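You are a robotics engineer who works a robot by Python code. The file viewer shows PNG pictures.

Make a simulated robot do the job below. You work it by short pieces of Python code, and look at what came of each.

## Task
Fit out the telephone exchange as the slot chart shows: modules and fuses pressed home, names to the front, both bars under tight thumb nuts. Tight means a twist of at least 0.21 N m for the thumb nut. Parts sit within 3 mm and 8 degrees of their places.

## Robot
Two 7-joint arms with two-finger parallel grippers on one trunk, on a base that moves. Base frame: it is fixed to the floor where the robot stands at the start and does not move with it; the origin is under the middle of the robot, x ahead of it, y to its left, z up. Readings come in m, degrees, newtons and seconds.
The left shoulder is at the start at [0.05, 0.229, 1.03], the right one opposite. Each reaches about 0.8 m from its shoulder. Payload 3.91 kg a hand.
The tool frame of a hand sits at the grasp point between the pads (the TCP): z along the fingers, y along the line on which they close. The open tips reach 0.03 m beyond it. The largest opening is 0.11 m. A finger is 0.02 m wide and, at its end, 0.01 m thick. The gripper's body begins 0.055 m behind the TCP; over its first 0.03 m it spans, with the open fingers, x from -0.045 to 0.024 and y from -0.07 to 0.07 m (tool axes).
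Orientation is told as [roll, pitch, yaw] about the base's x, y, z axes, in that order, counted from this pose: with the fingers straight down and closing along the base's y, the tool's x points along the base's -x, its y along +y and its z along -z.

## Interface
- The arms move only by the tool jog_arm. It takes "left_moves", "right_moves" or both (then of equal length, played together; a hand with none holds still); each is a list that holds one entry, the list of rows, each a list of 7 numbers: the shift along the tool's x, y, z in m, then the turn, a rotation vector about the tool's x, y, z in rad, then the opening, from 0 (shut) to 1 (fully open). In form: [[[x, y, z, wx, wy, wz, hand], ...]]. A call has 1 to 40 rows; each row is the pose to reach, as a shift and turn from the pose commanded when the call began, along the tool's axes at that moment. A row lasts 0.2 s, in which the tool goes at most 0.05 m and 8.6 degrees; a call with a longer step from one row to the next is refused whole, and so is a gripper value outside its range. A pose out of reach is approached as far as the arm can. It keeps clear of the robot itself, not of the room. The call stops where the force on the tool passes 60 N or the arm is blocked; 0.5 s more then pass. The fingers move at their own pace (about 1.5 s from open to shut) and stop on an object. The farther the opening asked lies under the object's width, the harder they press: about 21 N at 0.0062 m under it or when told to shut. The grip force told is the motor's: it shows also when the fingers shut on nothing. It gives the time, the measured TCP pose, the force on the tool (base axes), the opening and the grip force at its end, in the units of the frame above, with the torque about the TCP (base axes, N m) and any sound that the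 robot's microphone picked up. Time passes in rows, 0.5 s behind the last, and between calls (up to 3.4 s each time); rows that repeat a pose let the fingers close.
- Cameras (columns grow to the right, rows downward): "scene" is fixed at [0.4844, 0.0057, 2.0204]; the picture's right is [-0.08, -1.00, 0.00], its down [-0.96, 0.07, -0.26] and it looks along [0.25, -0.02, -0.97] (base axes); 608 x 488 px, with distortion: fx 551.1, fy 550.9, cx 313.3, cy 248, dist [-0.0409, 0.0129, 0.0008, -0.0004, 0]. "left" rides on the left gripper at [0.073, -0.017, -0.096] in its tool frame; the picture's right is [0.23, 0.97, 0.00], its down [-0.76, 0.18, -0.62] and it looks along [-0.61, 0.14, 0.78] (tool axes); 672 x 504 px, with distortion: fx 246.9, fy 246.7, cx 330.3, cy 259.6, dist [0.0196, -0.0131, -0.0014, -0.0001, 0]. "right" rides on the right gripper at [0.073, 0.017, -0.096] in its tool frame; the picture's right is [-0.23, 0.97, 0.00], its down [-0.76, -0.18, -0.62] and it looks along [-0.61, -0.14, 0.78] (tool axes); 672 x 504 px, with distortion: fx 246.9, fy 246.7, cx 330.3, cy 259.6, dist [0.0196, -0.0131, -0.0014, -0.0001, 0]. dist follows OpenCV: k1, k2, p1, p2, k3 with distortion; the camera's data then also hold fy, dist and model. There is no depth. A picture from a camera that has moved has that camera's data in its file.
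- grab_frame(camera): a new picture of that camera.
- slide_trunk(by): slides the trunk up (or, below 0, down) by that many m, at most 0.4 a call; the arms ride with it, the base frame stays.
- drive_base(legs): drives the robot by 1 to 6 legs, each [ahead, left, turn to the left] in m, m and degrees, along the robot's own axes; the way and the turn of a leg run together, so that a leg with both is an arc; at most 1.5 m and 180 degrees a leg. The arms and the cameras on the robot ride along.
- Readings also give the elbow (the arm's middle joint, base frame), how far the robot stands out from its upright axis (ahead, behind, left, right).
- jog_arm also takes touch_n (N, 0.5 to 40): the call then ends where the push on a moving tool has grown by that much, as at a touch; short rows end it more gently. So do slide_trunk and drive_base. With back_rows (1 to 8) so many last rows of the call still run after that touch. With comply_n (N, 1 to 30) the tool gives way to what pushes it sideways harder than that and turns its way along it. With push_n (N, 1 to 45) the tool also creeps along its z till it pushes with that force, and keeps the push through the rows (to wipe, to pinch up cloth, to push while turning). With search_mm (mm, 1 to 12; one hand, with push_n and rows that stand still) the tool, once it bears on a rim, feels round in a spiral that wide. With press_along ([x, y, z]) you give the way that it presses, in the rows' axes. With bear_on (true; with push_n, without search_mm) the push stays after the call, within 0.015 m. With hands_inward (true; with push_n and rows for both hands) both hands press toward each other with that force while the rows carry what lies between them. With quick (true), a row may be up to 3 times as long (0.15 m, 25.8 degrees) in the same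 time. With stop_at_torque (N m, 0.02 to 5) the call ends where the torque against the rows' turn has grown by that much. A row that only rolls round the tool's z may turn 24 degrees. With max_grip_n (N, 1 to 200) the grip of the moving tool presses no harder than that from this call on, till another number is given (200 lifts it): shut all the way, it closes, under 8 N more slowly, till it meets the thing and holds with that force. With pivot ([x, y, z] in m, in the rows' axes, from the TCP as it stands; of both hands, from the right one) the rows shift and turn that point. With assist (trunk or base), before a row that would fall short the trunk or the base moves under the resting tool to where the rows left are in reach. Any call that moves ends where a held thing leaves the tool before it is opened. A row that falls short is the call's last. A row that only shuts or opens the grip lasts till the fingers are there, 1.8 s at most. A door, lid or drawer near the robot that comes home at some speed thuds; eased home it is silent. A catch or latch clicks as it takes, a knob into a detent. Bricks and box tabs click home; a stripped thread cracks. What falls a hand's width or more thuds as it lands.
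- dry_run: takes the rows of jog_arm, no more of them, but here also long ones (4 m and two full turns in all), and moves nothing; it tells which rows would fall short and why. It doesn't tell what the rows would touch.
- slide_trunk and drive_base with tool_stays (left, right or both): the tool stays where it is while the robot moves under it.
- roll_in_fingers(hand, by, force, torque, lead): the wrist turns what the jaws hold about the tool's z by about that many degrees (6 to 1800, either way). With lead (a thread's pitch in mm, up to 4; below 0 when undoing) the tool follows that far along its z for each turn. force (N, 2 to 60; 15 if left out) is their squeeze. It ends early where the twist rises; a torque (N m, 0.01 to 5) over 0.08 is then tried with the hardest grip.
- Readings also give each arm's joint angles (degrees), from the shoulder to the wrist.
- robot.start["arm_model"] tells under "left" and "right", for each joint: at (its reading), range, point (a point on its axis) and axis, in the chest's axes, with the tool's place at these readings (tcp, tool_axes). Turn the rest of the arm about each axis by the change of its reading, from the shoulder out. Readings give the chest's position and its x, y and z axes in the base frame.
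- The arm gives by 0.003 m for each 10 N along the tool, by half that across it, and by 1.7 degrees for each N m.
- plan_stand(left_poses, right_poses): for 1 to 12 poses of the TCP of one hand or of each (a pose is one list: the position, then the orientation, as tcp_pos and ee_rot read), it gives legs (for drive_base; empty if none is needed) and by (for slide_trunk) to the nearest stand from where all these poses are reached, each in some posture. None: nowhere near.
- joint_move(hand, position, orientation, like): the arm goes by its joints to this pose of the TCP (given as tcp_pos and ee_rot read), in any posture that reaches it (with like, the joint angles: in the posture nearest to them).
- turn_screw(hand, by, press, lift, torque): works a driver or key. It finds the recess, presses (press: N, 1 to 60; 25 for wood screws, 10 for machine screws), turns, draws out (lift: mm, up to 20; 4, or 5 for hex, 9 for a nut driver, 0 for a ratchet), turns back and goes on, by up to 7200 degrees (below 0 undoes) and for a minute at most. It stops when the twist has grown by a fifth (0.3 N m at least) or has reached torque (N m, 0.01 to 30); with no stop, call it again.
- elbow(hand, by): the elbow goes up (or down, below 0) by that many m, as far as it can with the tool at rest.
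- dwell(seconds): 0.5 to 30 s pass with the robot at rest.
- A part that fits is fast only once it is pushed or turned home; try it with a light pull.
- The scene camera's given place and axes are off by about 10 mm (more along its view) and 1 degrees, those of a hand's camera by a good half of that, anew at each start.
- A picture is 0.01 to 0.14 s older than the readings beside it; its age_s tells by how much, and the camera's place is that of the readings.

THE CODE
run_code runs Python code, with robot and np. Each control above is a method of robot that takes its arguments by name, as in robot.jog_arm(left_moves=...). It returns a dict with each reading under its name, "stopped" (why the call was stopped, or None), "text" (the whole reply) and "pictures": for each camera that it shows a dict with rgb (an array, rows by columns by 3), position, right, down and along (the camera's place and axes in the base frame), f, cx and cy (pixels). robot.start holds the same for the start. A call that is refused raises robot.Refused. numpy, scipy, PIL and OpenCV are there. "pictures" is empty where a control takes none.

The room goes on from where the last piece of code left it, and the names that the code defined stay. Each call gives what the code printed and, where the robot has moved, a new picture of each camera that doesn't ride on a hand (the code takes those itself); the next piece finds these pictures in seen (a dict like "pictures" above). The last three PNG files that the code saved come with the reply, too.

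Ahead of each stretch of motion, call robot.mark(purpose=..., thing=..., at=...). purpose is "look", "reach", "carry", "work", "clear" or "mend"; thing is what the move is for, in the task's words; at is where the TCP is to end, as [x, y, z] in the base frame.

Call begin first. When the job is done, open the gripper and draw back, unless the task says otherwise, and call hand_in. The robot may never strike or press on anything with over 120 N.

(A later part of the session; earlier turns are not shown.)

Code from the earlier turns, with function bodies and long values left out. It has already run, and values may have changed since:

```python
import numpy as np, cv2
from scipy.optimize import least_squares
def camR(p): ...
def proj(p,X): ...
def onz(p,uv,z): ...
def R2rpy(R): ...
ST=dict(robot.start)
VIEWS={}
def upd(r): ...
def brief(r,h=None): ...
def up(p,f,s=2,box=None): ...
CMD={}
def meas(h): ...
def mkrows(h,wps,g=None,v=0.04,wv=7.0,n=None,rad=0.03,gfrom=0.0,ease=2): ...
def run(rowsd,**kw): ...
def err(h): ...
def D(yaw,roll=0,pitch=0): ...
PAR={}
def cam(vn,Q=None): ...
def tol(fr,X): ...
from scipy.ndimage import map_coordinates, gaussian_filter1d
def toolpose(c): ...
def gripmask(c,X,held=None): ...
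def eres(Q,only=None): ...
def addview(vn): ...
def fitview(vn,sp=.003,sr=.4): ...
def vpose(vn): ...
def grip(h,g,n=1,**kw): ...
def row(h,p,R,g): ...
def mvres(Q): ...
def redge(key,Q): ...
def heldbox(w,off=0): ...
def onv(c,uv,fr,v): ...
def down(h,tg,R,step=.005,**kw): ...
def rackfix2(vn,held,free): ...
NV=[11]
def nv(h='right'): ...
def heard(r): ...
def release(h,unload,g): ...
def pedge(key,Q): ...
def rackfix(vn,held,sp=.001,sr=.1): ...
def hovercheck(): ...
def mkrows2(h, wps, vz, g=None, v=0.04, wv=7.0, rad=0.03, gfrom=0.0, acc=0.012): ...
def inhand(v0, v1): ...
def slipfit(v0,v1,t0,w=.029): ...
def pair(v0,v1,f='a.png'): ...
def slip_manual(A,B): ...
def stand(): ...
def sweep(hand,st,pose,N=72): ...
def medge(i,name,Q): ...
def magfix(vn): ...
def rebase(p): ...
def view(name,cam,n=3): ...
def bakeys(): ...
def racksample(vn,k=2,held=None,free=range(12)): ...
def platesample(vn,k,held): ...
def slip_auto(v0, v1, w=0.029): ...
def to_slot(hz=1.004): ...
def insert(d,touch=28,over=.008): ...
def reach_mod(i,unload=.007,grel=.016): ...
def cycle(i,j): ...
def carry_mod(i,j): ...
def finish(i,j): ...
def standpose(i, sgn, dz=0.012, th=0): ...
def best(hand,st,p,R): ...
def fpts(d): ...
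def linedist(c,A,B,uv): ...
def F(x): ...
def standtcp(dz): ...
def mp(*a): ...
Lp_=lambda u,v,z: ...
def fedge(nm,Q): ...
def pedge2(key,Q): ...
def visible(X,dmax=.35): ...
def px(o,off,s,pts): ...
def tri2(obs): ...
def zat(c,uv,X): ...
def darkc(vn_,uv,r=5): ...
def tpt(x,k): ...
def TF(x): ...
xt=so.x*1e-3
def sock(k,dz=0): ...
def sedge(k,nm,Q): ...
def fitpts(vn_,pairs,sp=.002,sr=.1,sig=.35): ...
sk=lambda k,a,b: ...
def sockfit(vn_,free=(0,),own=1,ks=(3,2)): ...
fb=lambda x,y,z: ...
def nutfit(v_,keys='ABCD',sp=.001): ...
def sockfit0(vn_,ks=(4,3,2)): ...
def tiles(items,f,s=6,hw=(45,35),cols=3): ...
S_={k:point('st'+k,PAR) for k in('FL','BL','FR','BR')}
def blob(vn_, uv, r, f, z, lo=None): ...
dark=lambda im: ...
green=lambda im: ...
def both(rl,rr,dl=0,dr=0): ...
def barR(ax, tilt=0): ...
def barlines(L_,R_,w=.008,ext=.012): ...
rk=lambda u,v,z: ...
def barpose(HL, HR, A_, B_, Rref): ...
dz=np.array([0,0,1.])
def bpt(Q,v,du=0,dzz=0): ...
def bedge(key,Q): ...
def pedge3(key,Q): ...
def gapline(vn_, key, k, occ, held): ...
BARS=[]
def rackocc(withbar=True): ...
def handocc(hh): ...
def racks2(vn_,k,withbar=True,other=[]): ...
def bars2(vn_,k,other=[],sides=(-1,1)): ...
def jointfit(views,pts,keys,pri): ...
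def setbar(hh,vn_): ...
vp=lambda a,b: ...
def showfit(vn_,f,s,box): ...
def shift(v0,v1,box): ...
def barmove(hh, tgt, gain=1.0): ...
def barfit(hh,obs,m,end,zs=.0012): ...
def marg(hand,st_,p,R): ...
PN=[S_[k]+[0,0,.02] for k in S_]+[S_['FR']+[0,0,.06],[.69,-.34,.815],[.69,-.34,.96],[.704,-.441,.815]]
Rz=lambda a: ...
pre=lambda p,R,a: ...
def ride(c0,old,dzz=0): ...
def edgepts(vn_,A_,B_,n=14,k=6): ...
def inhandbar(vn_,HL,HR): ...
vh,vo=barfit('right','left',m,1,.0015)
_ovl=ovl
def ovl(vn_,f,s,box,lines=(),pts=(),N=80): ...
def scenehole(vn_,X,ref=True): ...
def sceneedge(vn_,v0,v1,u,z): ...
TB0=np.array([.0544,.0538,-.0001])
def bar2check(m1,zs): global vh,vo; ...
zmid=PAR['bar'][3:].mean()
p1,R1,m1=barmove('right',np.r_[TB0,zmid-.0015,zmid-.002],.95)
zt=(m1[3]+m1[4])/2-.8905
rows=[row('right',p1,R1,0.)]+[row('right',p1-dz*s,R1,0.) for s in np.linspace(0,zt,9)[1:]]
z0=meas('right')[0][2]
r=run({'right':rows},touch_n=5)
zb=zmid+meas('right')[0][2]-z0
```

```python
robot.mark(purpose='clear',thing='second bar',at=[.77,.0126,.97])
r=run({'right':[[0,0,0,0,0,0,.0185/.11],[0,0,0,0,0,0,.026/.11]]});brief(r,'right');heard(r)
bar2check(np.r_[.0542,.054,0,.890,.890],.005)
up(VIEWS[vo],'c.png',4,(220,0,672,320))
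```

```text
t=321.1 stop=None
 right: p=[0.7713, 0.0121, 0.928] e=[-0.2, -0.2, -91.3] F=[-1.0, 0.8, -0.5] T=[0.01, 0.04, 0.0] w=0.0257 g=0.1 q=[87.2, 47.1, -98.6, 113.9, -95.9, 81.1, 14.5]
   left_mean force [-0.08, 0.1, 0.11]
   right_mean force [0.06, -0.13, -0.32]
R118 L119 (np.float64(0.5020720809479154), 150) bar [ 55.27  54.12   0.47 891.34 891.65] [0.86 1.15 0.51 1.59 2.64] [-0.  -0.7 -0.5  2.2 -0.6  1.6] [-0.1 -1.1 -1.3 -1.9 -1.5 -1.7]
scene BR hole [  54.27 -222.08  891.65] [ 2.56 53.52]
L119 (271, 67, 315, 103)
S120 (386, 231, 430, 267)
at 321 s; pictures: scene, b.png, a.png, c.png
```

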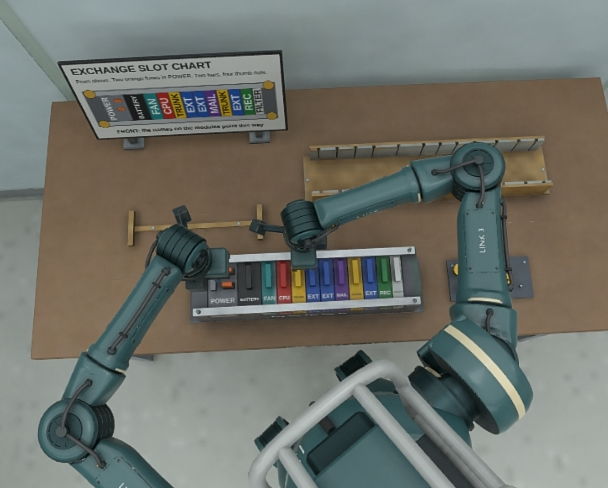

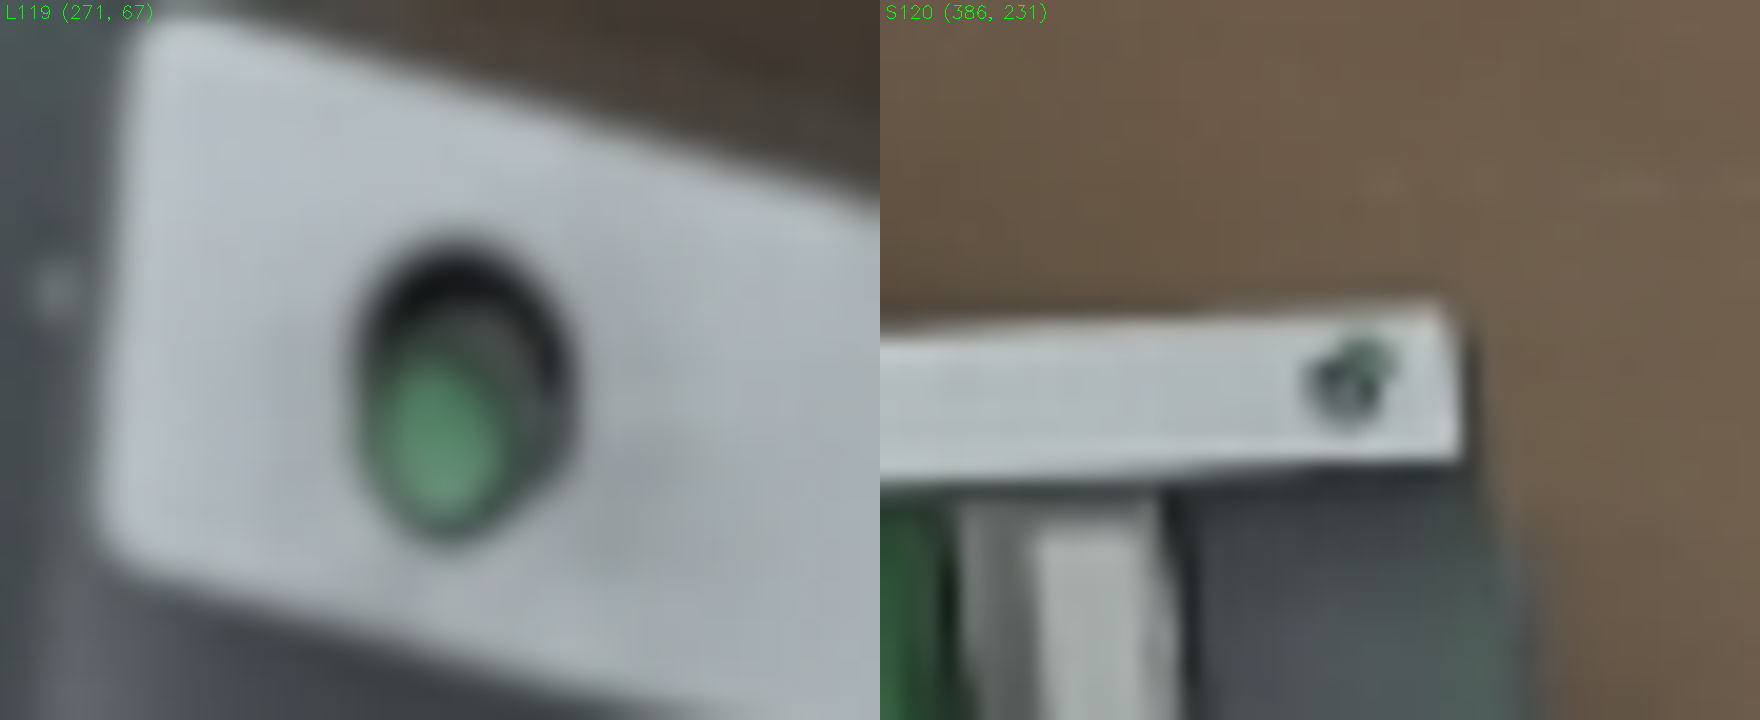

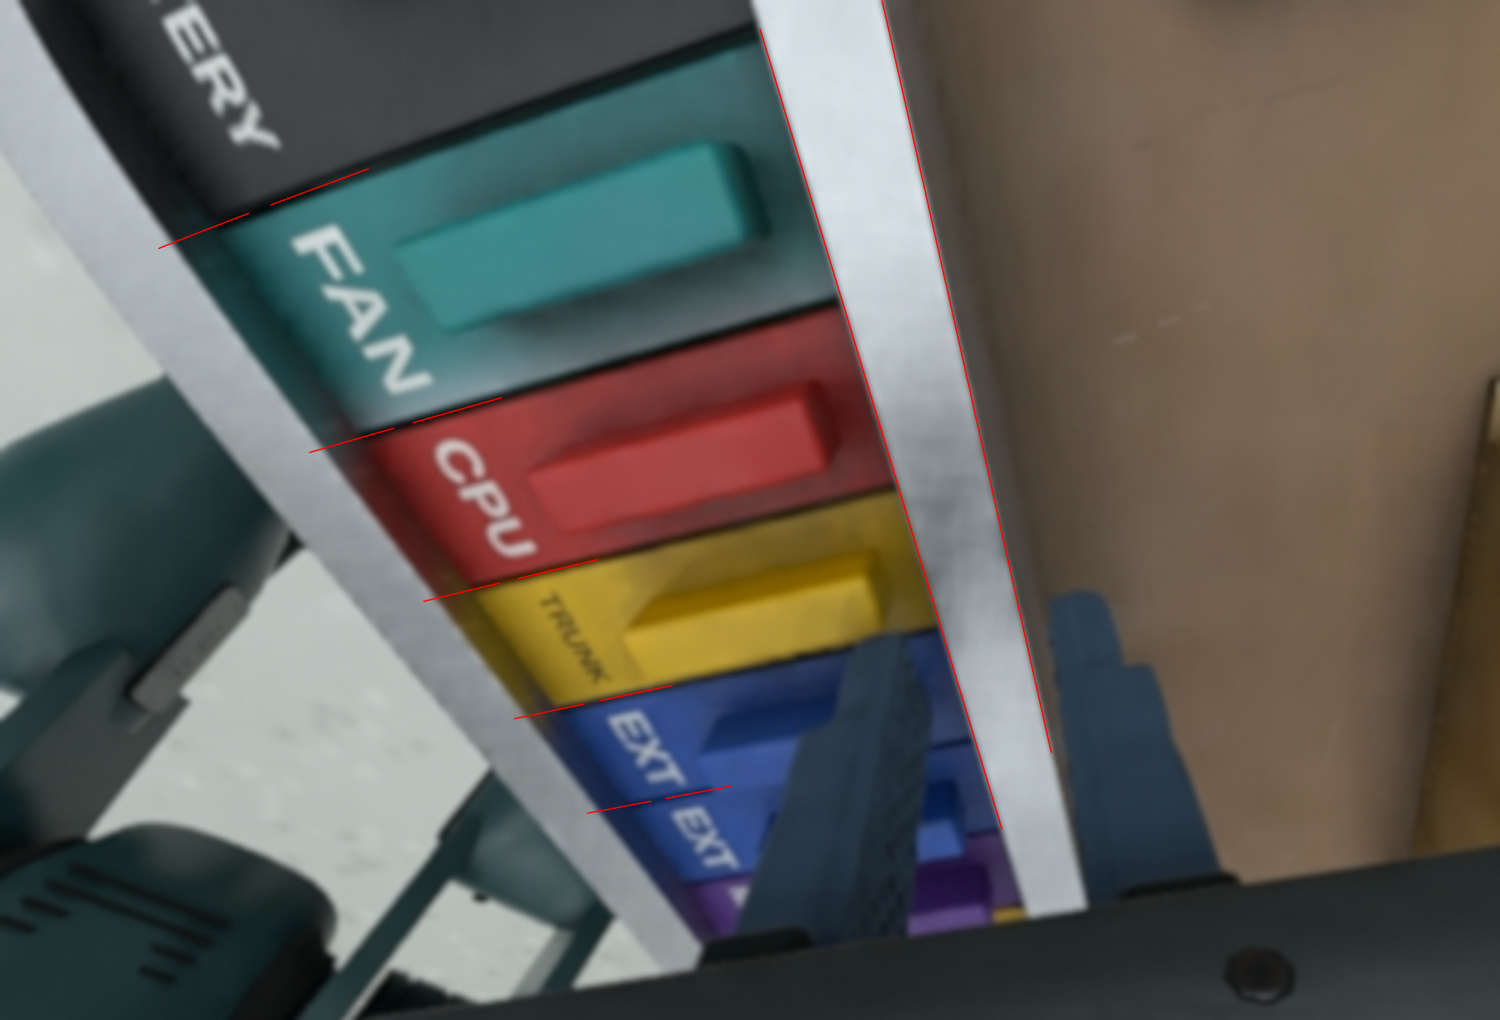

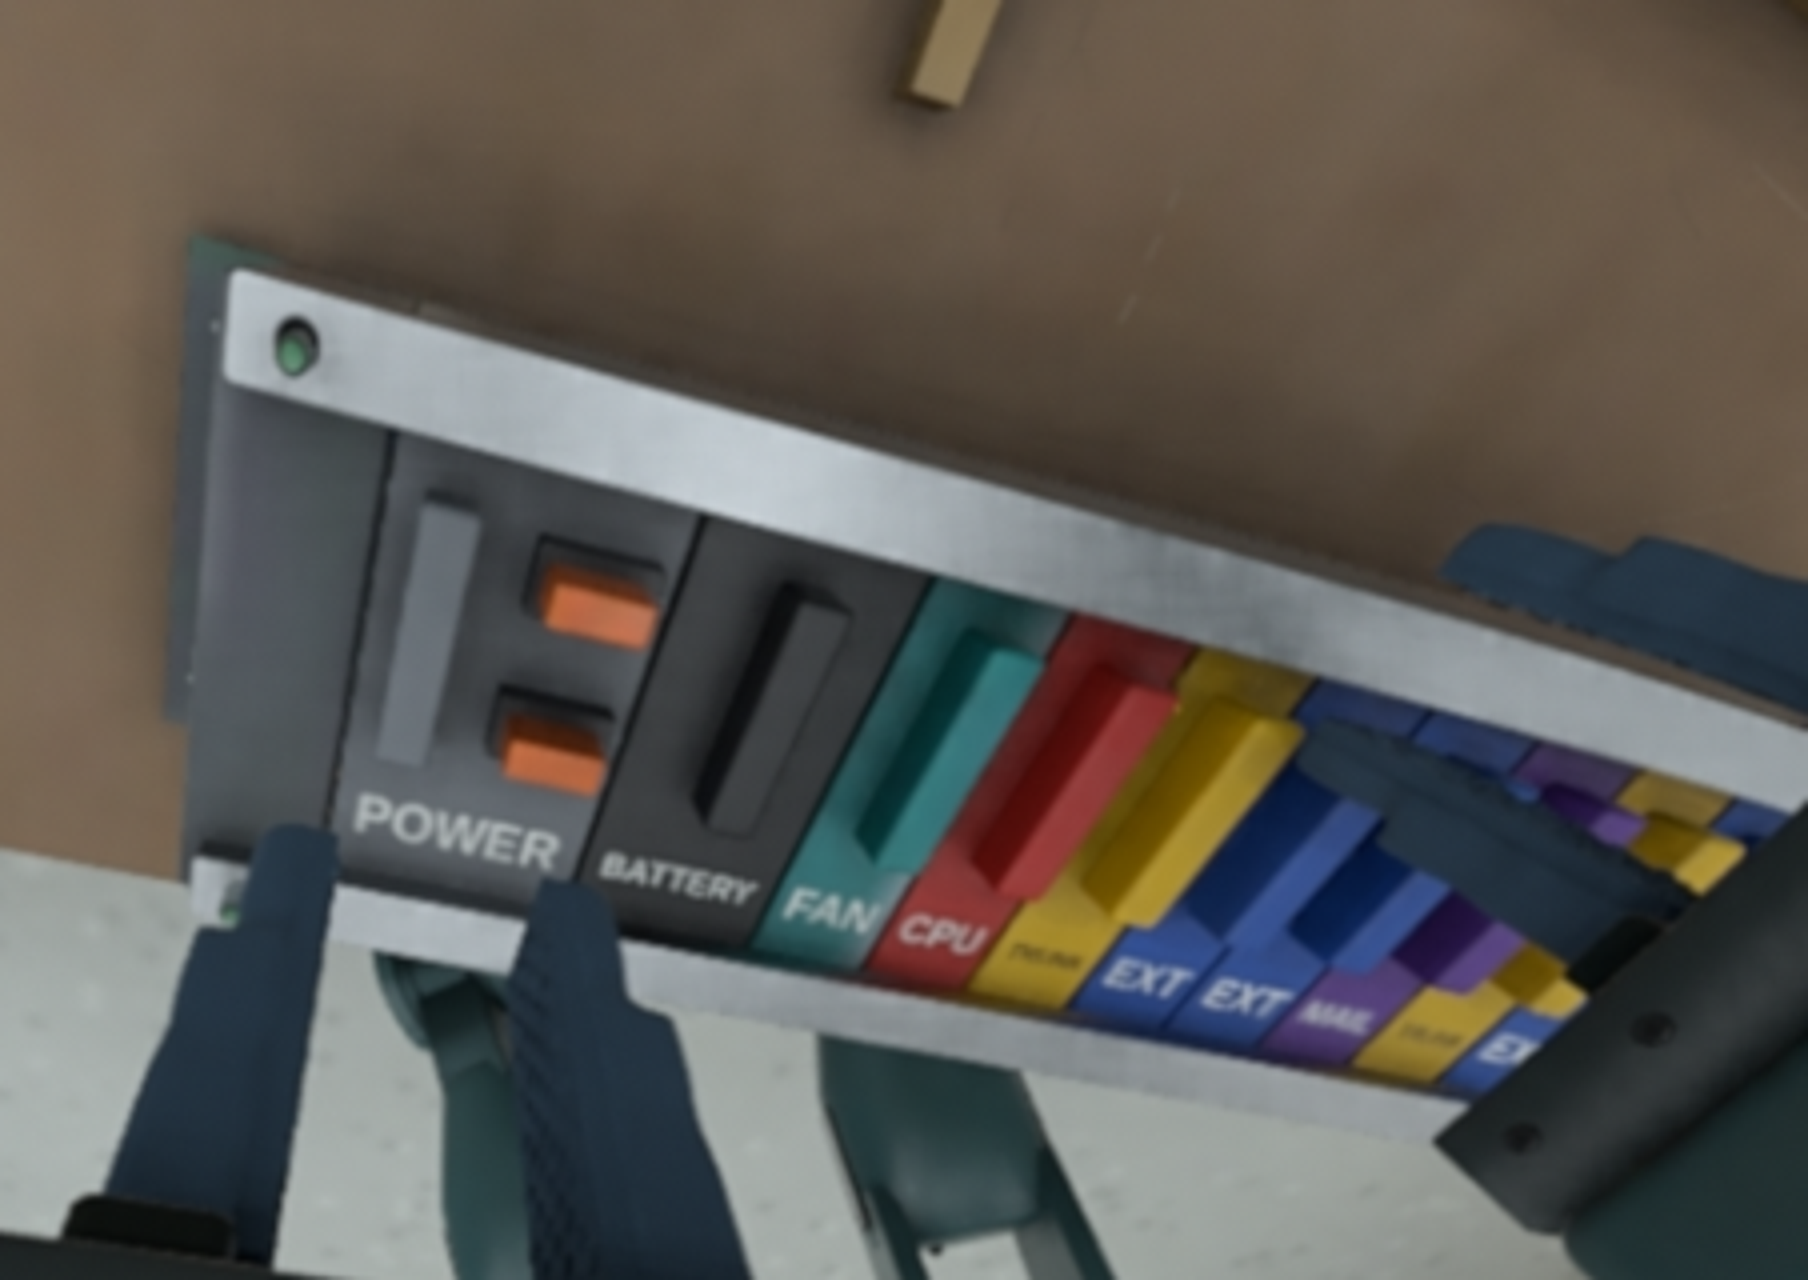

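```python
BARS.append(np.array([.055,.054,.0003,.891,.891]))
NT={k:tpt(xt,k) for k in 'ABCD'};print(NT)
tiles([('R105',NT['D']),('R76',NT['B']),('R78',NT['B']),('R87',NT['C']),('R77',NT['A']),('R91',NT['C'])],'a.png',s=9,hw=(35,35),cols=3)
res=[]
for bx in(.2,.23,.26):
  for by in(.06,.1,.14):
    for hh in(10,15,20,25):
      for z in(1.18,1.22,1.26):
        ms=[marg('right',(bx,by,hh,z),p,D(-91)) for p in PN];res.append((min(ms),(bx,by,hh,z),ms))
res.sort(key=lambda x:-x[0]);print(*res[:14],sep='\n');print([x for x in res if x[1][3]==1.18][:4])
print(ST['robot x, y, heading'],ST['chest position'],ST['trunk travel left (down, up)'])
```

```text
{'A': array([ 0.6914, -0.3408,  0.7999]), 'B': array([ 0.6908, -0.3853,  0.7999]), 'C': array([ 0.7037, -0.4413,  0.7999]), 'D': array([ 0.7347, -0.3377,  0.7999])}
R105 (36, 247, 106, 317)
R76 (561, 101, 631, 171)
R78 (220, 211, 290, 281)
R87 (240, 201, 310, 271)
R77 (195, 127, 265, 197)
R91 (94, 152, 164, 222)
(31, (0.2, 0.14, 25, 1.26), [38, 41, 34, 49, 31, 44, 42, 33])
(27, (0.2, 0.1, 25, 1.26), [41, 39, 30, 47, 27, 50, 42, 36])
(27, (0.23, 0.14, 20, 1.26), [41, 40, 30, 47, 27, 43, 44, 34])
(24, (0.2, 0.1, 25, 1.18), [38, 37, 25, 28, 24, 30, 37, 45])
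(24, (0.23, 0.1, 20, 1.26), [37, 33, 27, 44, 24, 50, 45, 34])
(24, (0.26, 0.14, 15, 1.26), [38, 35, 27, 44, 24, 45, 47, 33])
(23, (0.23, 0.14, 10, 1.26), [32, 24, 36, 42, 23, 61, 39, 37])
(22, (0.2, 0.14, 10, 1.18), [32, 22, 32, 36, 28, 51, 28, 42])
(21, (0.2, 0.06, 25, 1.18), [36, 33, 22, 36, 21, 21, 38, 39])
(21, (0.23, 0.14, 25, 1.18), [40, 38, 23, 40, 21, 44, 32, 38])
(20, (0.2, 0.14, 10, 1.22), [31, 20, 37, 39, 32, 55, 33, 34])
(18, (0.2, 0.1, 15, 1.26), [30, 18, 36, 42, 25, 61, 31, 44])
(18, (0.23, 0.1, 20, 1.18), [37, 35, 21, 35, 20, 18, 38, 43])
(18, (0.26, 0.06, 15, 1.26), [24, 18, 22, 45, 18, 52, 30, 39])
[(24, (0.2, 0.1, 25, 1.18), [38, 37, 25, 28, 24, 30, 37, 45]), (22, (0.2, 0.14, 10, 1.18), [32, 22, 32, 36, 28, 51, 28, 42]), (21, (0.2, 0.06, 25, 1.18), [36, 33, 22, 36, 21, 21, 38, 39]), (21, (0.23, 0.14, 25, 1.18), [40, 38, 23, 40, 21, 44, 32, 38])]
[0.3371, -0.0833, 35.7] [0.3366, -0.0832, 1.1809] [-0.401, 0.102]
at 321 s; pictures: a.png
```

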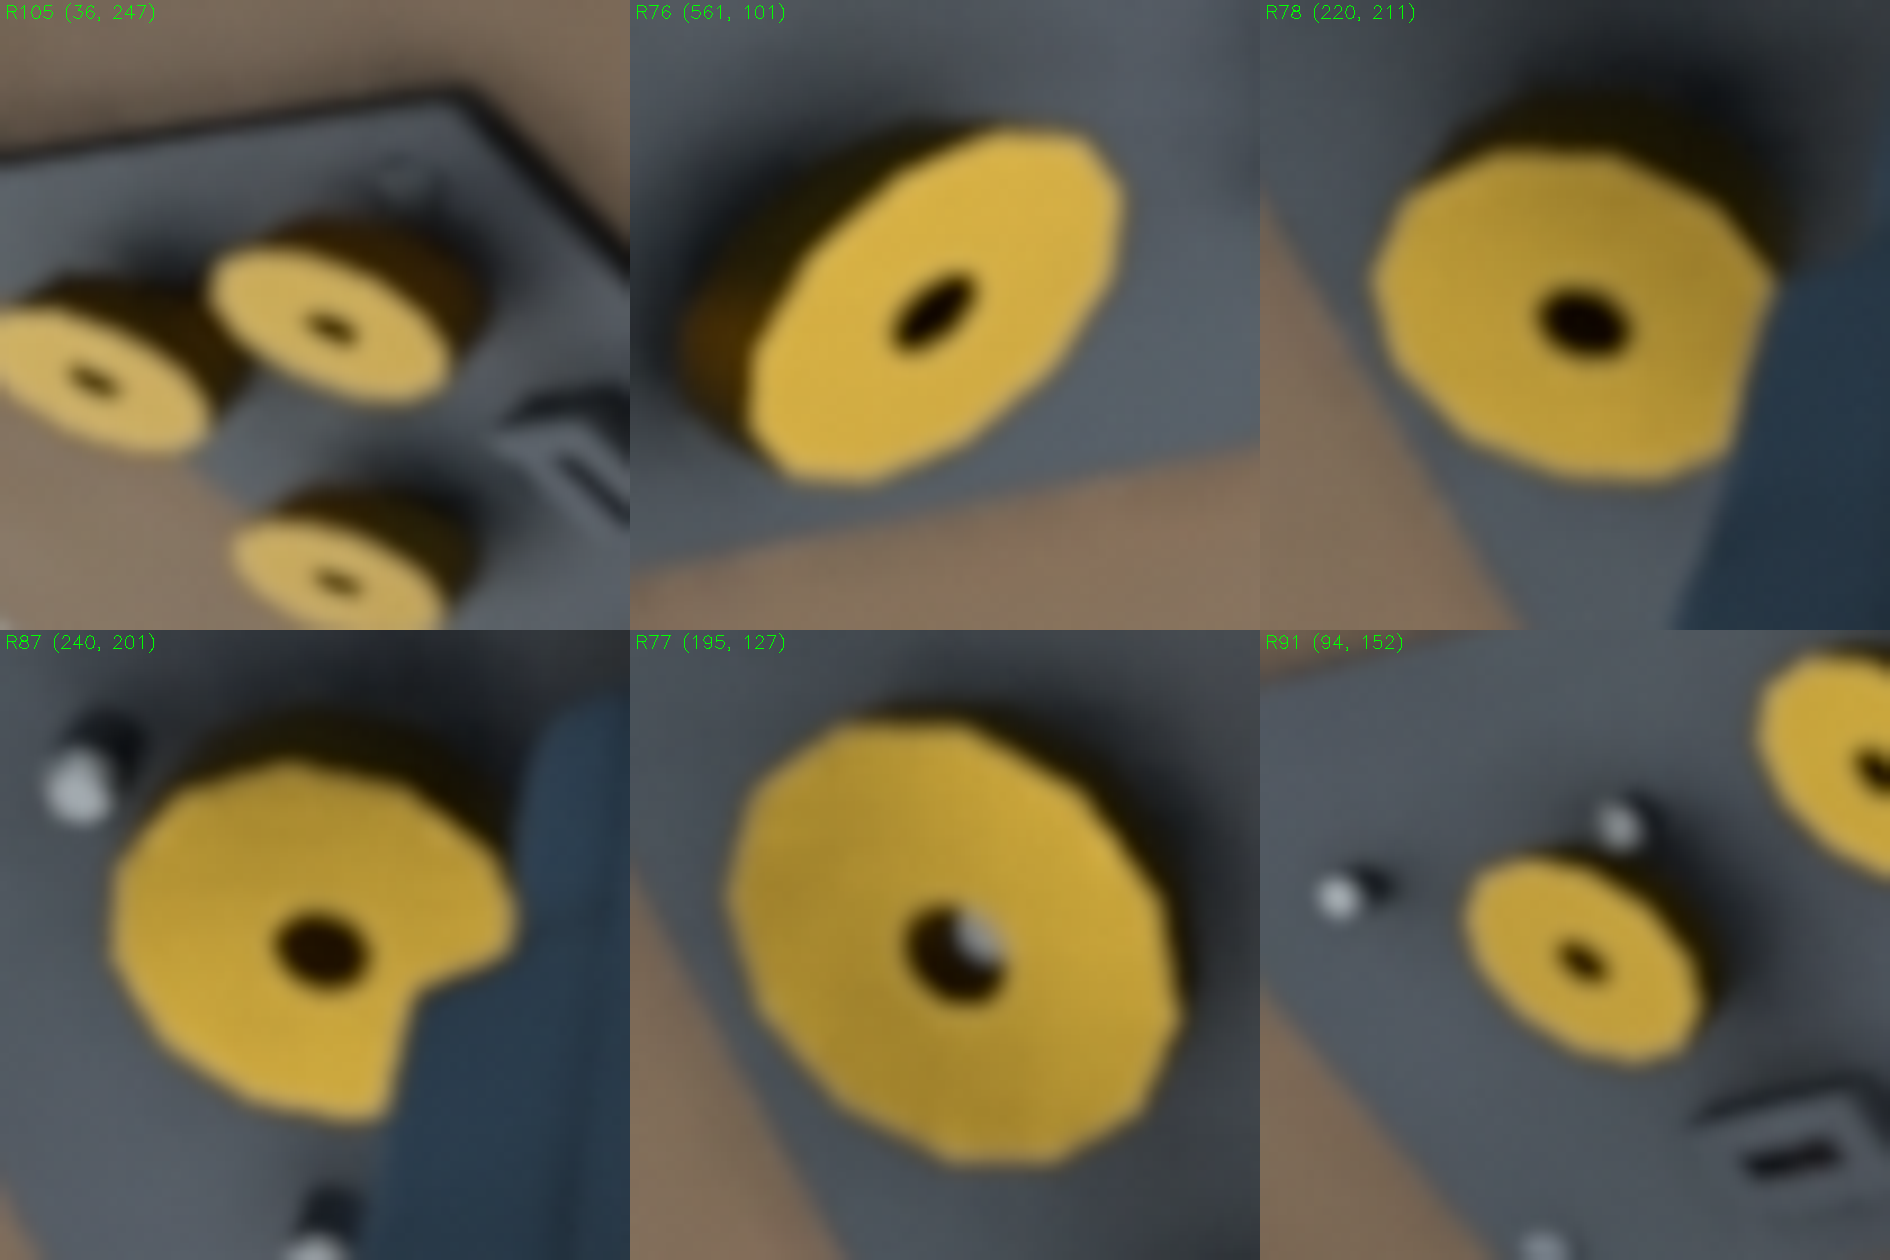

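```python
yel=lambda im:np.clip(im[...,0]*.5+im[...,1]*.5-im[...,2],0,None)
def nutshape(vn_,X,r0=.0137,excl=None):
    # outline of the top face on the level X[2]; fits centre, apothem and phase of a 12-gon
    c=cam(vn_);g=yel(c['rgb'].astype(float));X=np.array(X,float)
    for it in range(2):
        an=np.radians(np.arange(0,360,3.));rr=np.arange(r0-.004,r0+.004,.0001);P=[]
        for a in an:
            Pp=X+np.c_[rr*np.cos(a),rr*np.sin(a),0*rr]
            if gripmask(c,Pp[[20,40,55]],None).any() and excl is None: continue
            if excl is not None and excl(a): continue
            q=proj(c,Pp);s=map_coordinates(g,[q[:,1],q[:,0]],order=1);lv=(s[:8].mean()+s[-8:].mean())/2
            if s[:8].mean()-s[-8:].mean()<40: continue
            i=np.argmax(s<lv);P.append(Pp[i,:2])
        P=np.array(P)
        def F(x):
            d=(P-X[:2])*1e3-x[:2];a=np.arctan2(d[:,1],d[:,0])-x[3];a=(a+np.pi/12)%(np.pi/6)-np.pi/12;return np.hypot(*d.T)*np.cos(a)-x[2]
        so=min((least_squares(F,[0,0,r0*1e3,ph],loss='soft_l1',f_scale=.15) for ph in(0,.17,.35)),key=lambda s:s.cost);X[:2]+=so.x[:2]*1e-3
    return X,round(so.x[2]*2,2),round(np.degrees(so.x[3])%30,1),round(np.sqrt(np.mean(so.fun**2)),2),len(P)
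for k,vs_ in dict(A=('R77','R78','R80'),B=('R77','R86','R87'),C=('R86','R87','R88'),D=('R77','R78','R80')).items():
    for v_ in vs_:
        try: print(k,v_,*nutshape(v_,NT[k]))
        except Exception as e: print(k,v_,'-')
c=cam('R76');Q=dict(PAR);Q['v_R76']=xt[29:35];c=cam('R76',Q)
a,b=px((561,101),(630,0),9,[(755,357),(680,335)]);Xa=onz(c,a,.7999);print('height',Xa,zat(c,b,Xa))
c=cam('R105');a,b=px((36,247),(0,0),9,[(452,362),(492,305)]);Xa=onz(c,a,.7999);print('height',Xa,zat(c,b,Xa))
c=cam('R87');a,b=px((240,201),(0,630),9,[(78,790),(110,742)]);Xa=onz(c,b,.784);print('peg',Xa,zat(c,a,Xa))
print('chair',onz(cam('L106'),np.array([[100.,209],[77,247],[15,205]]),0.03))
print(robot.plan_stand(right_poses=[[*map(float,p),0,0,-91] for p in PN]))
```

```text
A R77 [ 0.6916 -0.3408  0.7999] 27.4 14.2 0.11 120
A R78 [ 0.6915 -0.3408  0.7999] 27.37 16.0 0.12 120
A R80 [ 0.6916 -0.3408  0.7999] 27.43 14.0 0.12 120
B R77 [ 0.691  -0.3851  0.7999] 27.48 13.7 0.12 78
B R86 [ 0.691  -0.3853  0.7999] 27.57 13.7 0.1 120
B R87 [ 0.691  -0.3852  0.7999] 27.46 14.1 0.11 120
C R86 [ 0.704  -0.4416  0.7999] 27.94 4.1 0.1 49
C R87 [ 0.7039 -0.4414  0.7999] 27.71 3.6 0.11 64
C R88 [ 0.7039 -0.4414  0.7999] 27.94 4.2 0.12 62
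D R77 [ 0.7347 -0.3375  0.7999] 27.36 11.1 0.08 120
D R78 [ 0.7347 -0.3376  0.7999] 27.35 10.8 0.08 120
D R80 [ 0.7347 -0.3375  0.7999] 27.35 11.1 0.09 120
height [ 0.6905 -0.3713  0.7999] [ 0.6902 -0.3712  0.7913]
height [ 0.7465 -0.3469  0.7999] [ 0.7458 -0.3453  0.7898]
peg [ 0.6892 -0.4304  0.784 ] [ 0.6889 -0.4301  0.7912]
chair [[ 0.0407  1.1526  0.03  ]
 [-0.2245  1.3489  0.03  ]
 [-0.0191  1.5445  0.03  ]]
{'stopped': None, 'text': 'legs: [[0.0, 0.15, 0.0]]\nby: -0.1', 'legs': [[0.0, 0.15, 0.0]], 'by': -0.1, 'pictures': {}}
at 321 s; pictures: scene
```

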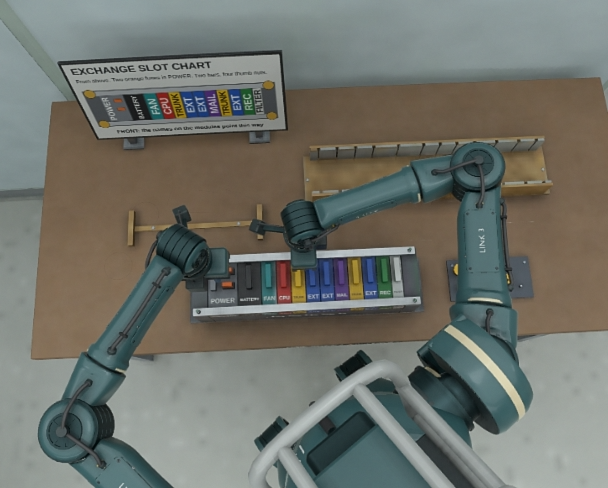

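```python
c0=np.array(ST['robot x, y, heading']);c1=np.array([.205,.11,24.])
def pre2(p,R): Rd=Rz(c0[2]-c1[2]);return np.r_[c0[:2],0]+Rd@(np.array(p)-np.r_[c1[:2],0]),Rd@R
pl_,Rl_=pre2([.63,.52,1.02],D(-72,0,-30));pr_,Rr_=pre2([.70,-.16,.985],D(-80))
print(pl_,R2rpy(Rl_),pr_,best('left',(*c1,1.18),np.array([.63,.52,1.02]),D(-72,0,-30)))
p=CMD['right'][0]
rr=mkrows2('right',[(np.r_[p[:2],.985],CMD['right'][1]),(pr_,Rr_)],lambda p,u:1,g=.037/.11,gfrom=1,v=.03,rad=.03,acc=.009)
rl=mkrows2('left',[(pl_,Rl_)],lambda p,u:1,v=.03,wv=8,acc=.009)
rows=both(rl,rr);print(len(rl),len(rr))
tx=robot.dry_run(left_moves=[rows['left']],right_moves=[rows['right']])['text'];print(tx);assert tx.startswith('every row')
robot.mark(purpose='reach',thing='first thumb nut',at=[.7347,-.3376,.821])
r=run(rows);brief(r);heard(r)
c0=np.array(ST['robot x, y, heading']);old={hh:CMD[hh] for hh in CMD}
th_=np.radians(c1[2]-c0[2]);d=Rz(-(c0[2]+c1[2])/2)@np.r_[c1[:2]-c0[:2],0]*(th_/2)/np.sin(th_/2)
r=upd(robot.drive_base(legs=[[float(d[0]),float(d[1]),float(c1[2]-c0[2])]]));brief(r);print(r['robot x, y, heading'],r['chest position']);ride(c0,old)
vr=nv('right');vl=nv('left');addview(vr);addview(vl);print(vr,vl)
ovl(vr,'a.png',2,(0,0,672,504),[],list(S_.values())+list(NT.values()));ovl(vl,'b.png',2,(0,0,672,504),[],list(S_.values()))
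st=stand()
for nm,p in[('D',NT['D']+dz*.02)]+[(k,S_[k]+dz*.03) for k in S_]:
    print(nm,[(yw,best('right',st,p,D(yw))[0][:2]) for yw in(-91,-1)])
```

```text
[0.6701 0.4044 1.02  ] [ -0.  -30.  -60.3] [ 0.8766 -0.2473  0.985 ] [(40, [97, 42, -102, 71, -54, 75, 107], [0.3, 0.61, 1.21]), (37, [97, 42, -102, 71, 126, -75, -73], [0.3, 0.61, 1.21])]
19 15
every row is in reach
t=325.2 stop=None
 left: p=[0.6716, 0.4076, 1.0224] e=[-0.3, -29.9, -60.1] F=[0.3, 0.3, 0.1] T=[-0.01, -0.02, -0.04] w=0.0277 g=0.0 q=[84.5, 41.4, -79.2, 69.9, 111.6, -84.2, -68.2]
 right: p=[0.8752, -0.2473, 0.9837] e=[0.0, 0.0, -68.6] F=[0.2, 0.2, -1.1] T=[0.0, 0.02, -0.02] w=0.0367 g=0.0 q=[90.0, 92.9, -91.5, 114.3, -90.6, 88.6, -54.2]
t=328.1 stop=None
 left: p=[0.6306, 0.5241, 1.0222] e=[-0.2, -30.0, -71.7] F=[-0.3, -0.5, 0.6] T=[0.03, -0.01, -0.02] w=0.0277 g=0.0 q=[84.5, 41.3, -79.2, 69.8, 111.5, -84.2, -68.3]
 right: p=[0.7012, -0.1575, 0.9841] e=[0.1, 0.0, -80.0] F=[0.3, 0.3, 0.4] T=[0.05, -0.01, 0.04] w=0.0367 g=0.0 q=[90.0, 92.9, -91.5, 114.3, -90.6, 88.6, -54.2]
[0.2054, 0.1085, 24.5] [0.2043, 0.1104, 1.1813]
left (array([3.79, 1.91, 2.2 ]), array([-0.05,  0.16, -0.3 ]))
right (array([-1.54, -0.33, -0.9 ]), array([ 0.02, -0.1 , -0.5 ]))
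R121 L122
D [(-91, (17, [96, 91, -130, 78, -82, 57, -80])), (-1, (1, [96, 91, -130, 78, -82, 57, -170]))]
FL [(-91, (38, [96, 23, -109, 92, -85, 73, 2])), (-1, (38, [96, 23, -109, 92, -85, 73, -88]))]
BL [(-91, (37, [92, 20, -105, 66, -82, 77, -20])), (-1, (37, [92, 20, -105, 66, -82, 77, -110]))]
FR [(-91, (25, [3, 119, -39, 119, -76, 48, -52])), (-1, (25, [3, 119, -39, 119, -76, 48, -142]))]
BR [(-91, (33, [54, 87, -62, 94, -92, 81, -58])), (-1, (23, [54, 87, -62, 94, -92, 81, -148]))]
at 328 s; pictures: scene, a.png, b.png
```

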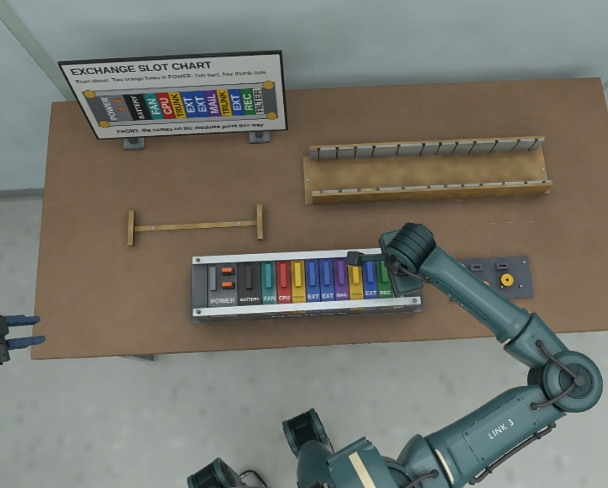

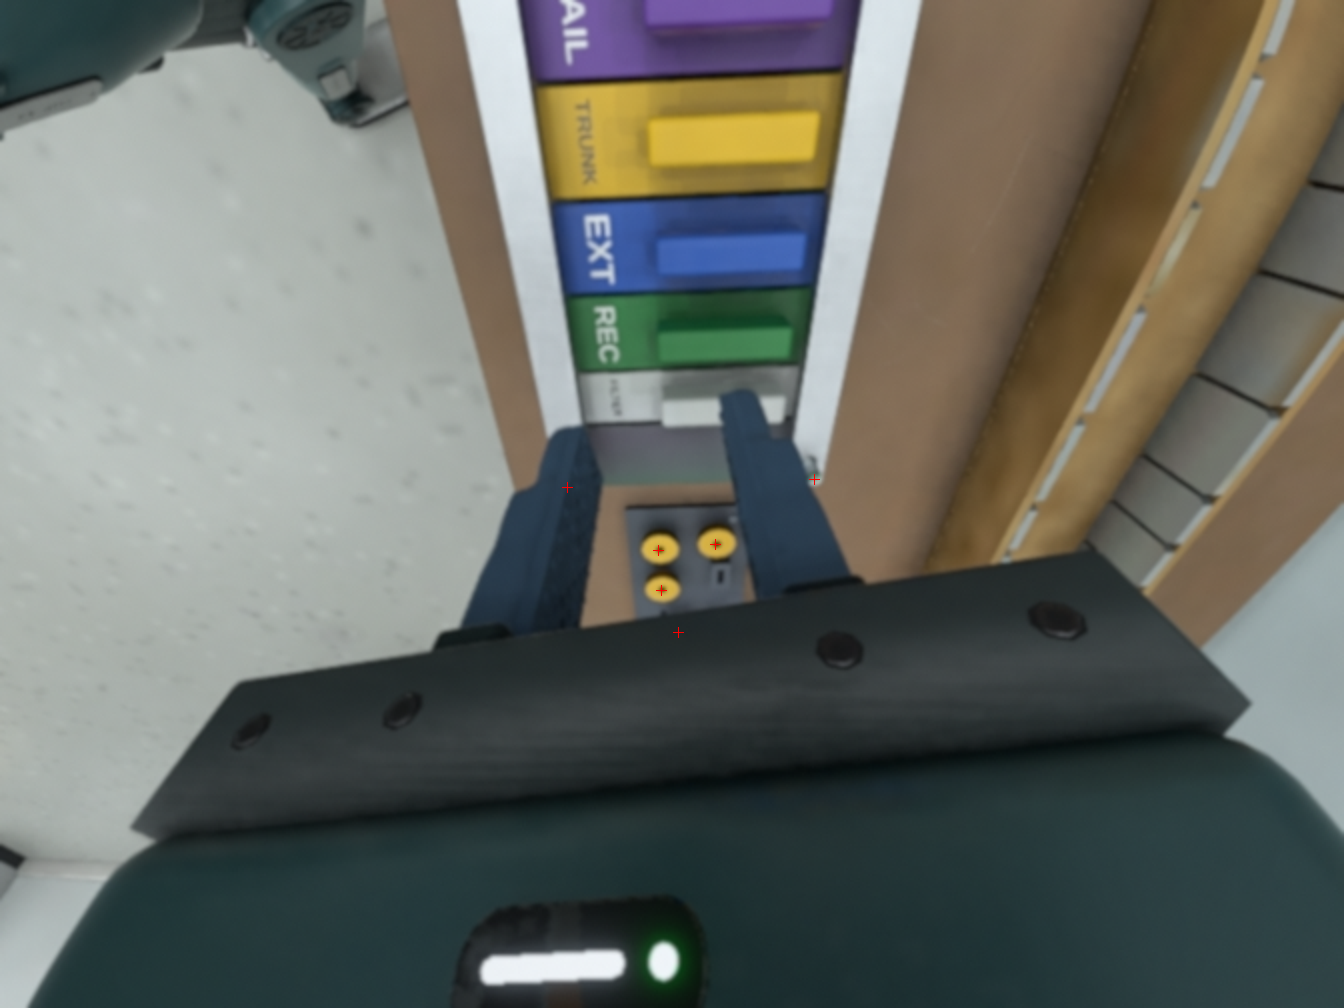

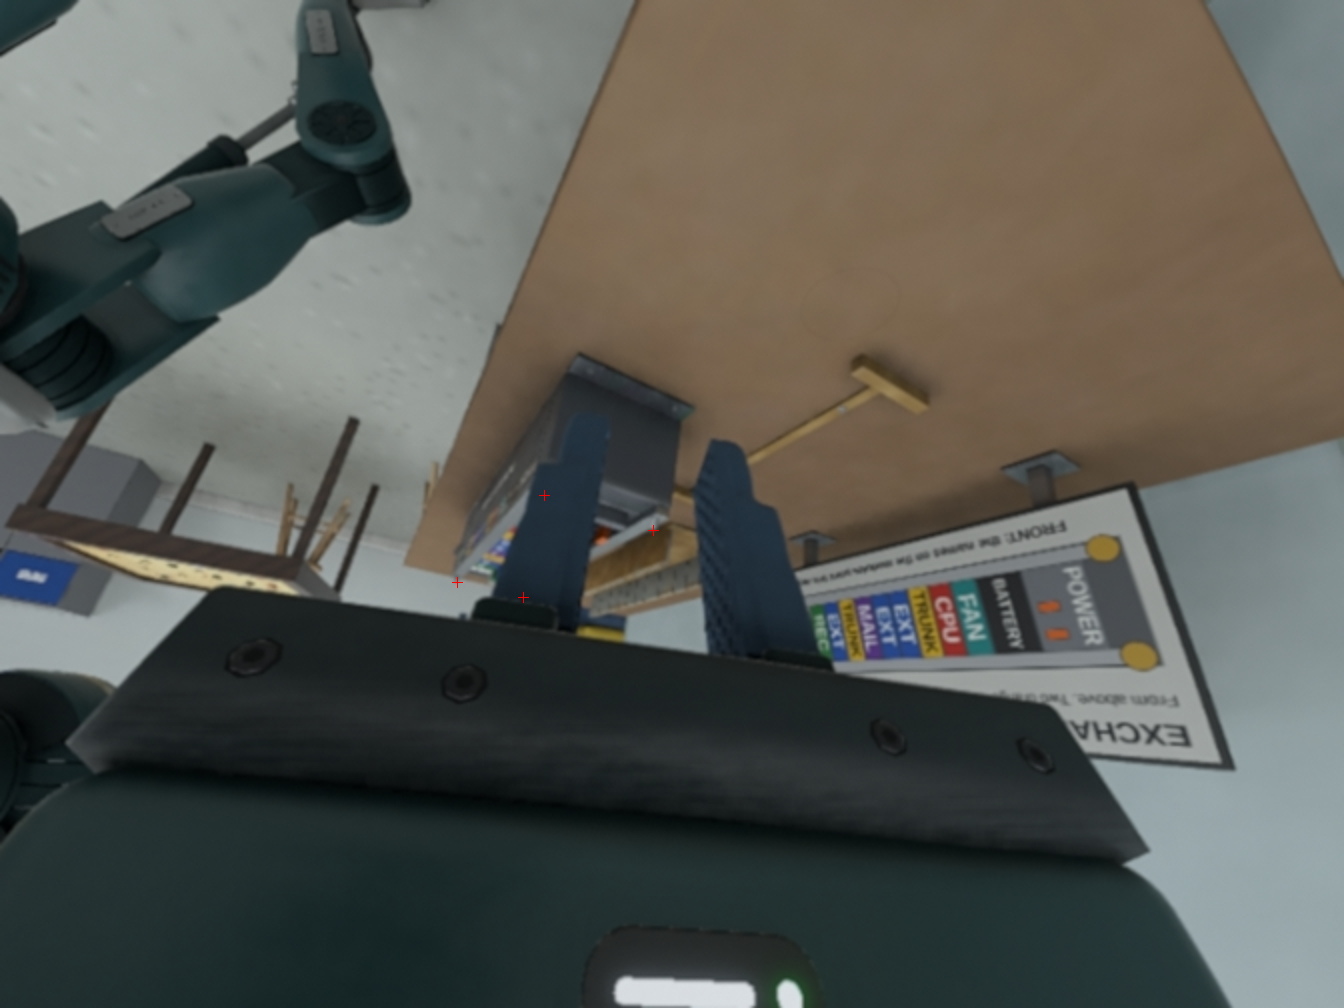

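```python
PH={'A':14.3,'B':13.8,'C':4.,'D':11.}
NT={'A':np.array([.6916,-.3408,.7999]),'B':np.array([.691,-.3852,.7999]),'C':np.array([.7039,-.4414,.7999]),'D':np.array([.7347,-.3375,.7999])}
LEFTN=list('ABCD')
def nutclear(k,yaw,w=.035):
    R=D(yaw);g=np.array([[x,s*y,0] for x in np.linspace(-.01,.01,9) for y in np.linspace(w/2,w/2+.0105,5) for s in(1,-1)]);P=(NT[k]+g@R.T)[:,:2]
    ds=[np.linalg.norm(P-NT[j][:2],axis=1).min()-.0143 for j in LEFTN if j!=k]+[1]
    low=[np.linalg.norm(P-np.array(c),axis=1).min()-.0025 for c in((.689,-.430),(.688,-.474))]
    for c in((.739,-.3797),(.7375,-.44)):
        low.append(np.linalg.norm(np.maximum(np.abs(P-c)-[.008,.0143],0),axis=1).min())
    return round(min(ds)*1000,1),round(min(low)*1000,1)
for k in 'DABC':
    print(k,[(round(PH[k]-90-30*i),nutclear(k,PH[k]-90-30*i)) for i in range(-3,3)])
    LEFTN.remove(k)
LEFTN=list('ABCD')
def reach_nut(k,yaw,via=None):
    h='right';R=D(yaw);tg=NT[k]+dz*(.0294-.0085);hov=tg+dz*.018;p0,R0=CMD[h]
    robot.mark(purpose='reach',thing='thumb nut',at=tg.tolist())
    wps=(via or [])+[(np.r_[tg[0],tg[1]+.005,.975],R),(hov,R)]
    rows=mkrows2(h,wps,lambda p,u:1,g=.035/.11,v=.04,wv=8,rad=[.03]*(len(wps)-2)+[.06],acc=.01)
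    tx=robot.dry_run(right_moves=[rows])['text'];print(len(rows),tx);assert tx.startswith('every row')
    r=run({h:rows});brief(r,h);heard(r);print(err(h));assert not r['stopped']
    return nutlook(k)
def nutlook(k):
    vn_=nv('right');addview(vn_);c=cam(vn_);uv=proj(c,NT[k])[0]
    o=blob(vn_,uv,.008,lambda im:-yel(im),NT[k][2]);t,R=vpose(vn_);e=R.T@(o[0]-t)
    print(vn_,'nut top in tool',np.round(e*1000,2),'hole',round(o[1]*1000,2),'seen-model',np.round((o[0]-NT[k])*1000,2));return vn_,e
vn,e=reach_nut('D',-19);up(VIEWS[vn],'a.png',6,(180,90,480,330))
```

```text
D [(11, (np.float64(20.9), np.float64(0.0))), (-19, (np.float64(15.4), np.float64(0.0))), (-49, (np.float64(2.8), np.float64(8.7))), (-79, (np.float64(0.6), np.float64(18.7))), (-109, (np.float64(-0.6), np.float64(12.4))), (-139, (np.float64(10.4), np.float64(0.2)))]
A [(14, (np.float64(0.7), np.float64(22.8))), (-16, (np.float64(0.7), np.float64(34.9))), (-46, (np.float64(7.3), np.float64(35.7))), (-76, (np.float64(19.1), np.float64(23.9))), (-106, (np.float64(19.2), np.float64(16.9))), (-136, (np.float64(7.4), np.float64(17.2)))]
B [(14, (np.float64(15.4), np.float64(12.8))), (-16, (np.float64(14.5), np.float64(13.1))), (-46, (np.float64(25.2), np.float64(12.9))), (-76, (np.float64(36.2), np.float64(10.4))), (-106, (np.float64(26.1), np.float64(10.3))), (-136, (np.float64(14.8), np.float64(14.1)))]
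C [(4, (1000, np.float64(4.0))), (-26, (1000, np.float64(5.8))), (-56, (1000, np.float64(0.0))), (-86, (1000, np.float64(0.0))), (-116, (1000, np.float64(-1.0))), (-146, (1000, np.float64(-1.5)))]
15 every row is in reach
t=331.4 stop=None
 right: p=[0.7297, -0.3402, 0.8379] e=[0.1, 0.1, -19.7] F=[0.3, 0.8, -0.4] T=[-0.02, 0.01, -0.01] w=0.0348 g=0.1 q=[73.5, 94.1, -103.8, 80.9, -83.3, 60.4, -151.2]
(array([-5. , -2.7, -0.9]), array([ 0.13,  0.06, -0.7 ]))
R123 nut top in tool [-4.05  3.77 38.  ] hole 6.19 seen-model [ 0.04 -0.43  0.  ]
at 331 s; pictures: scene, a.png
```

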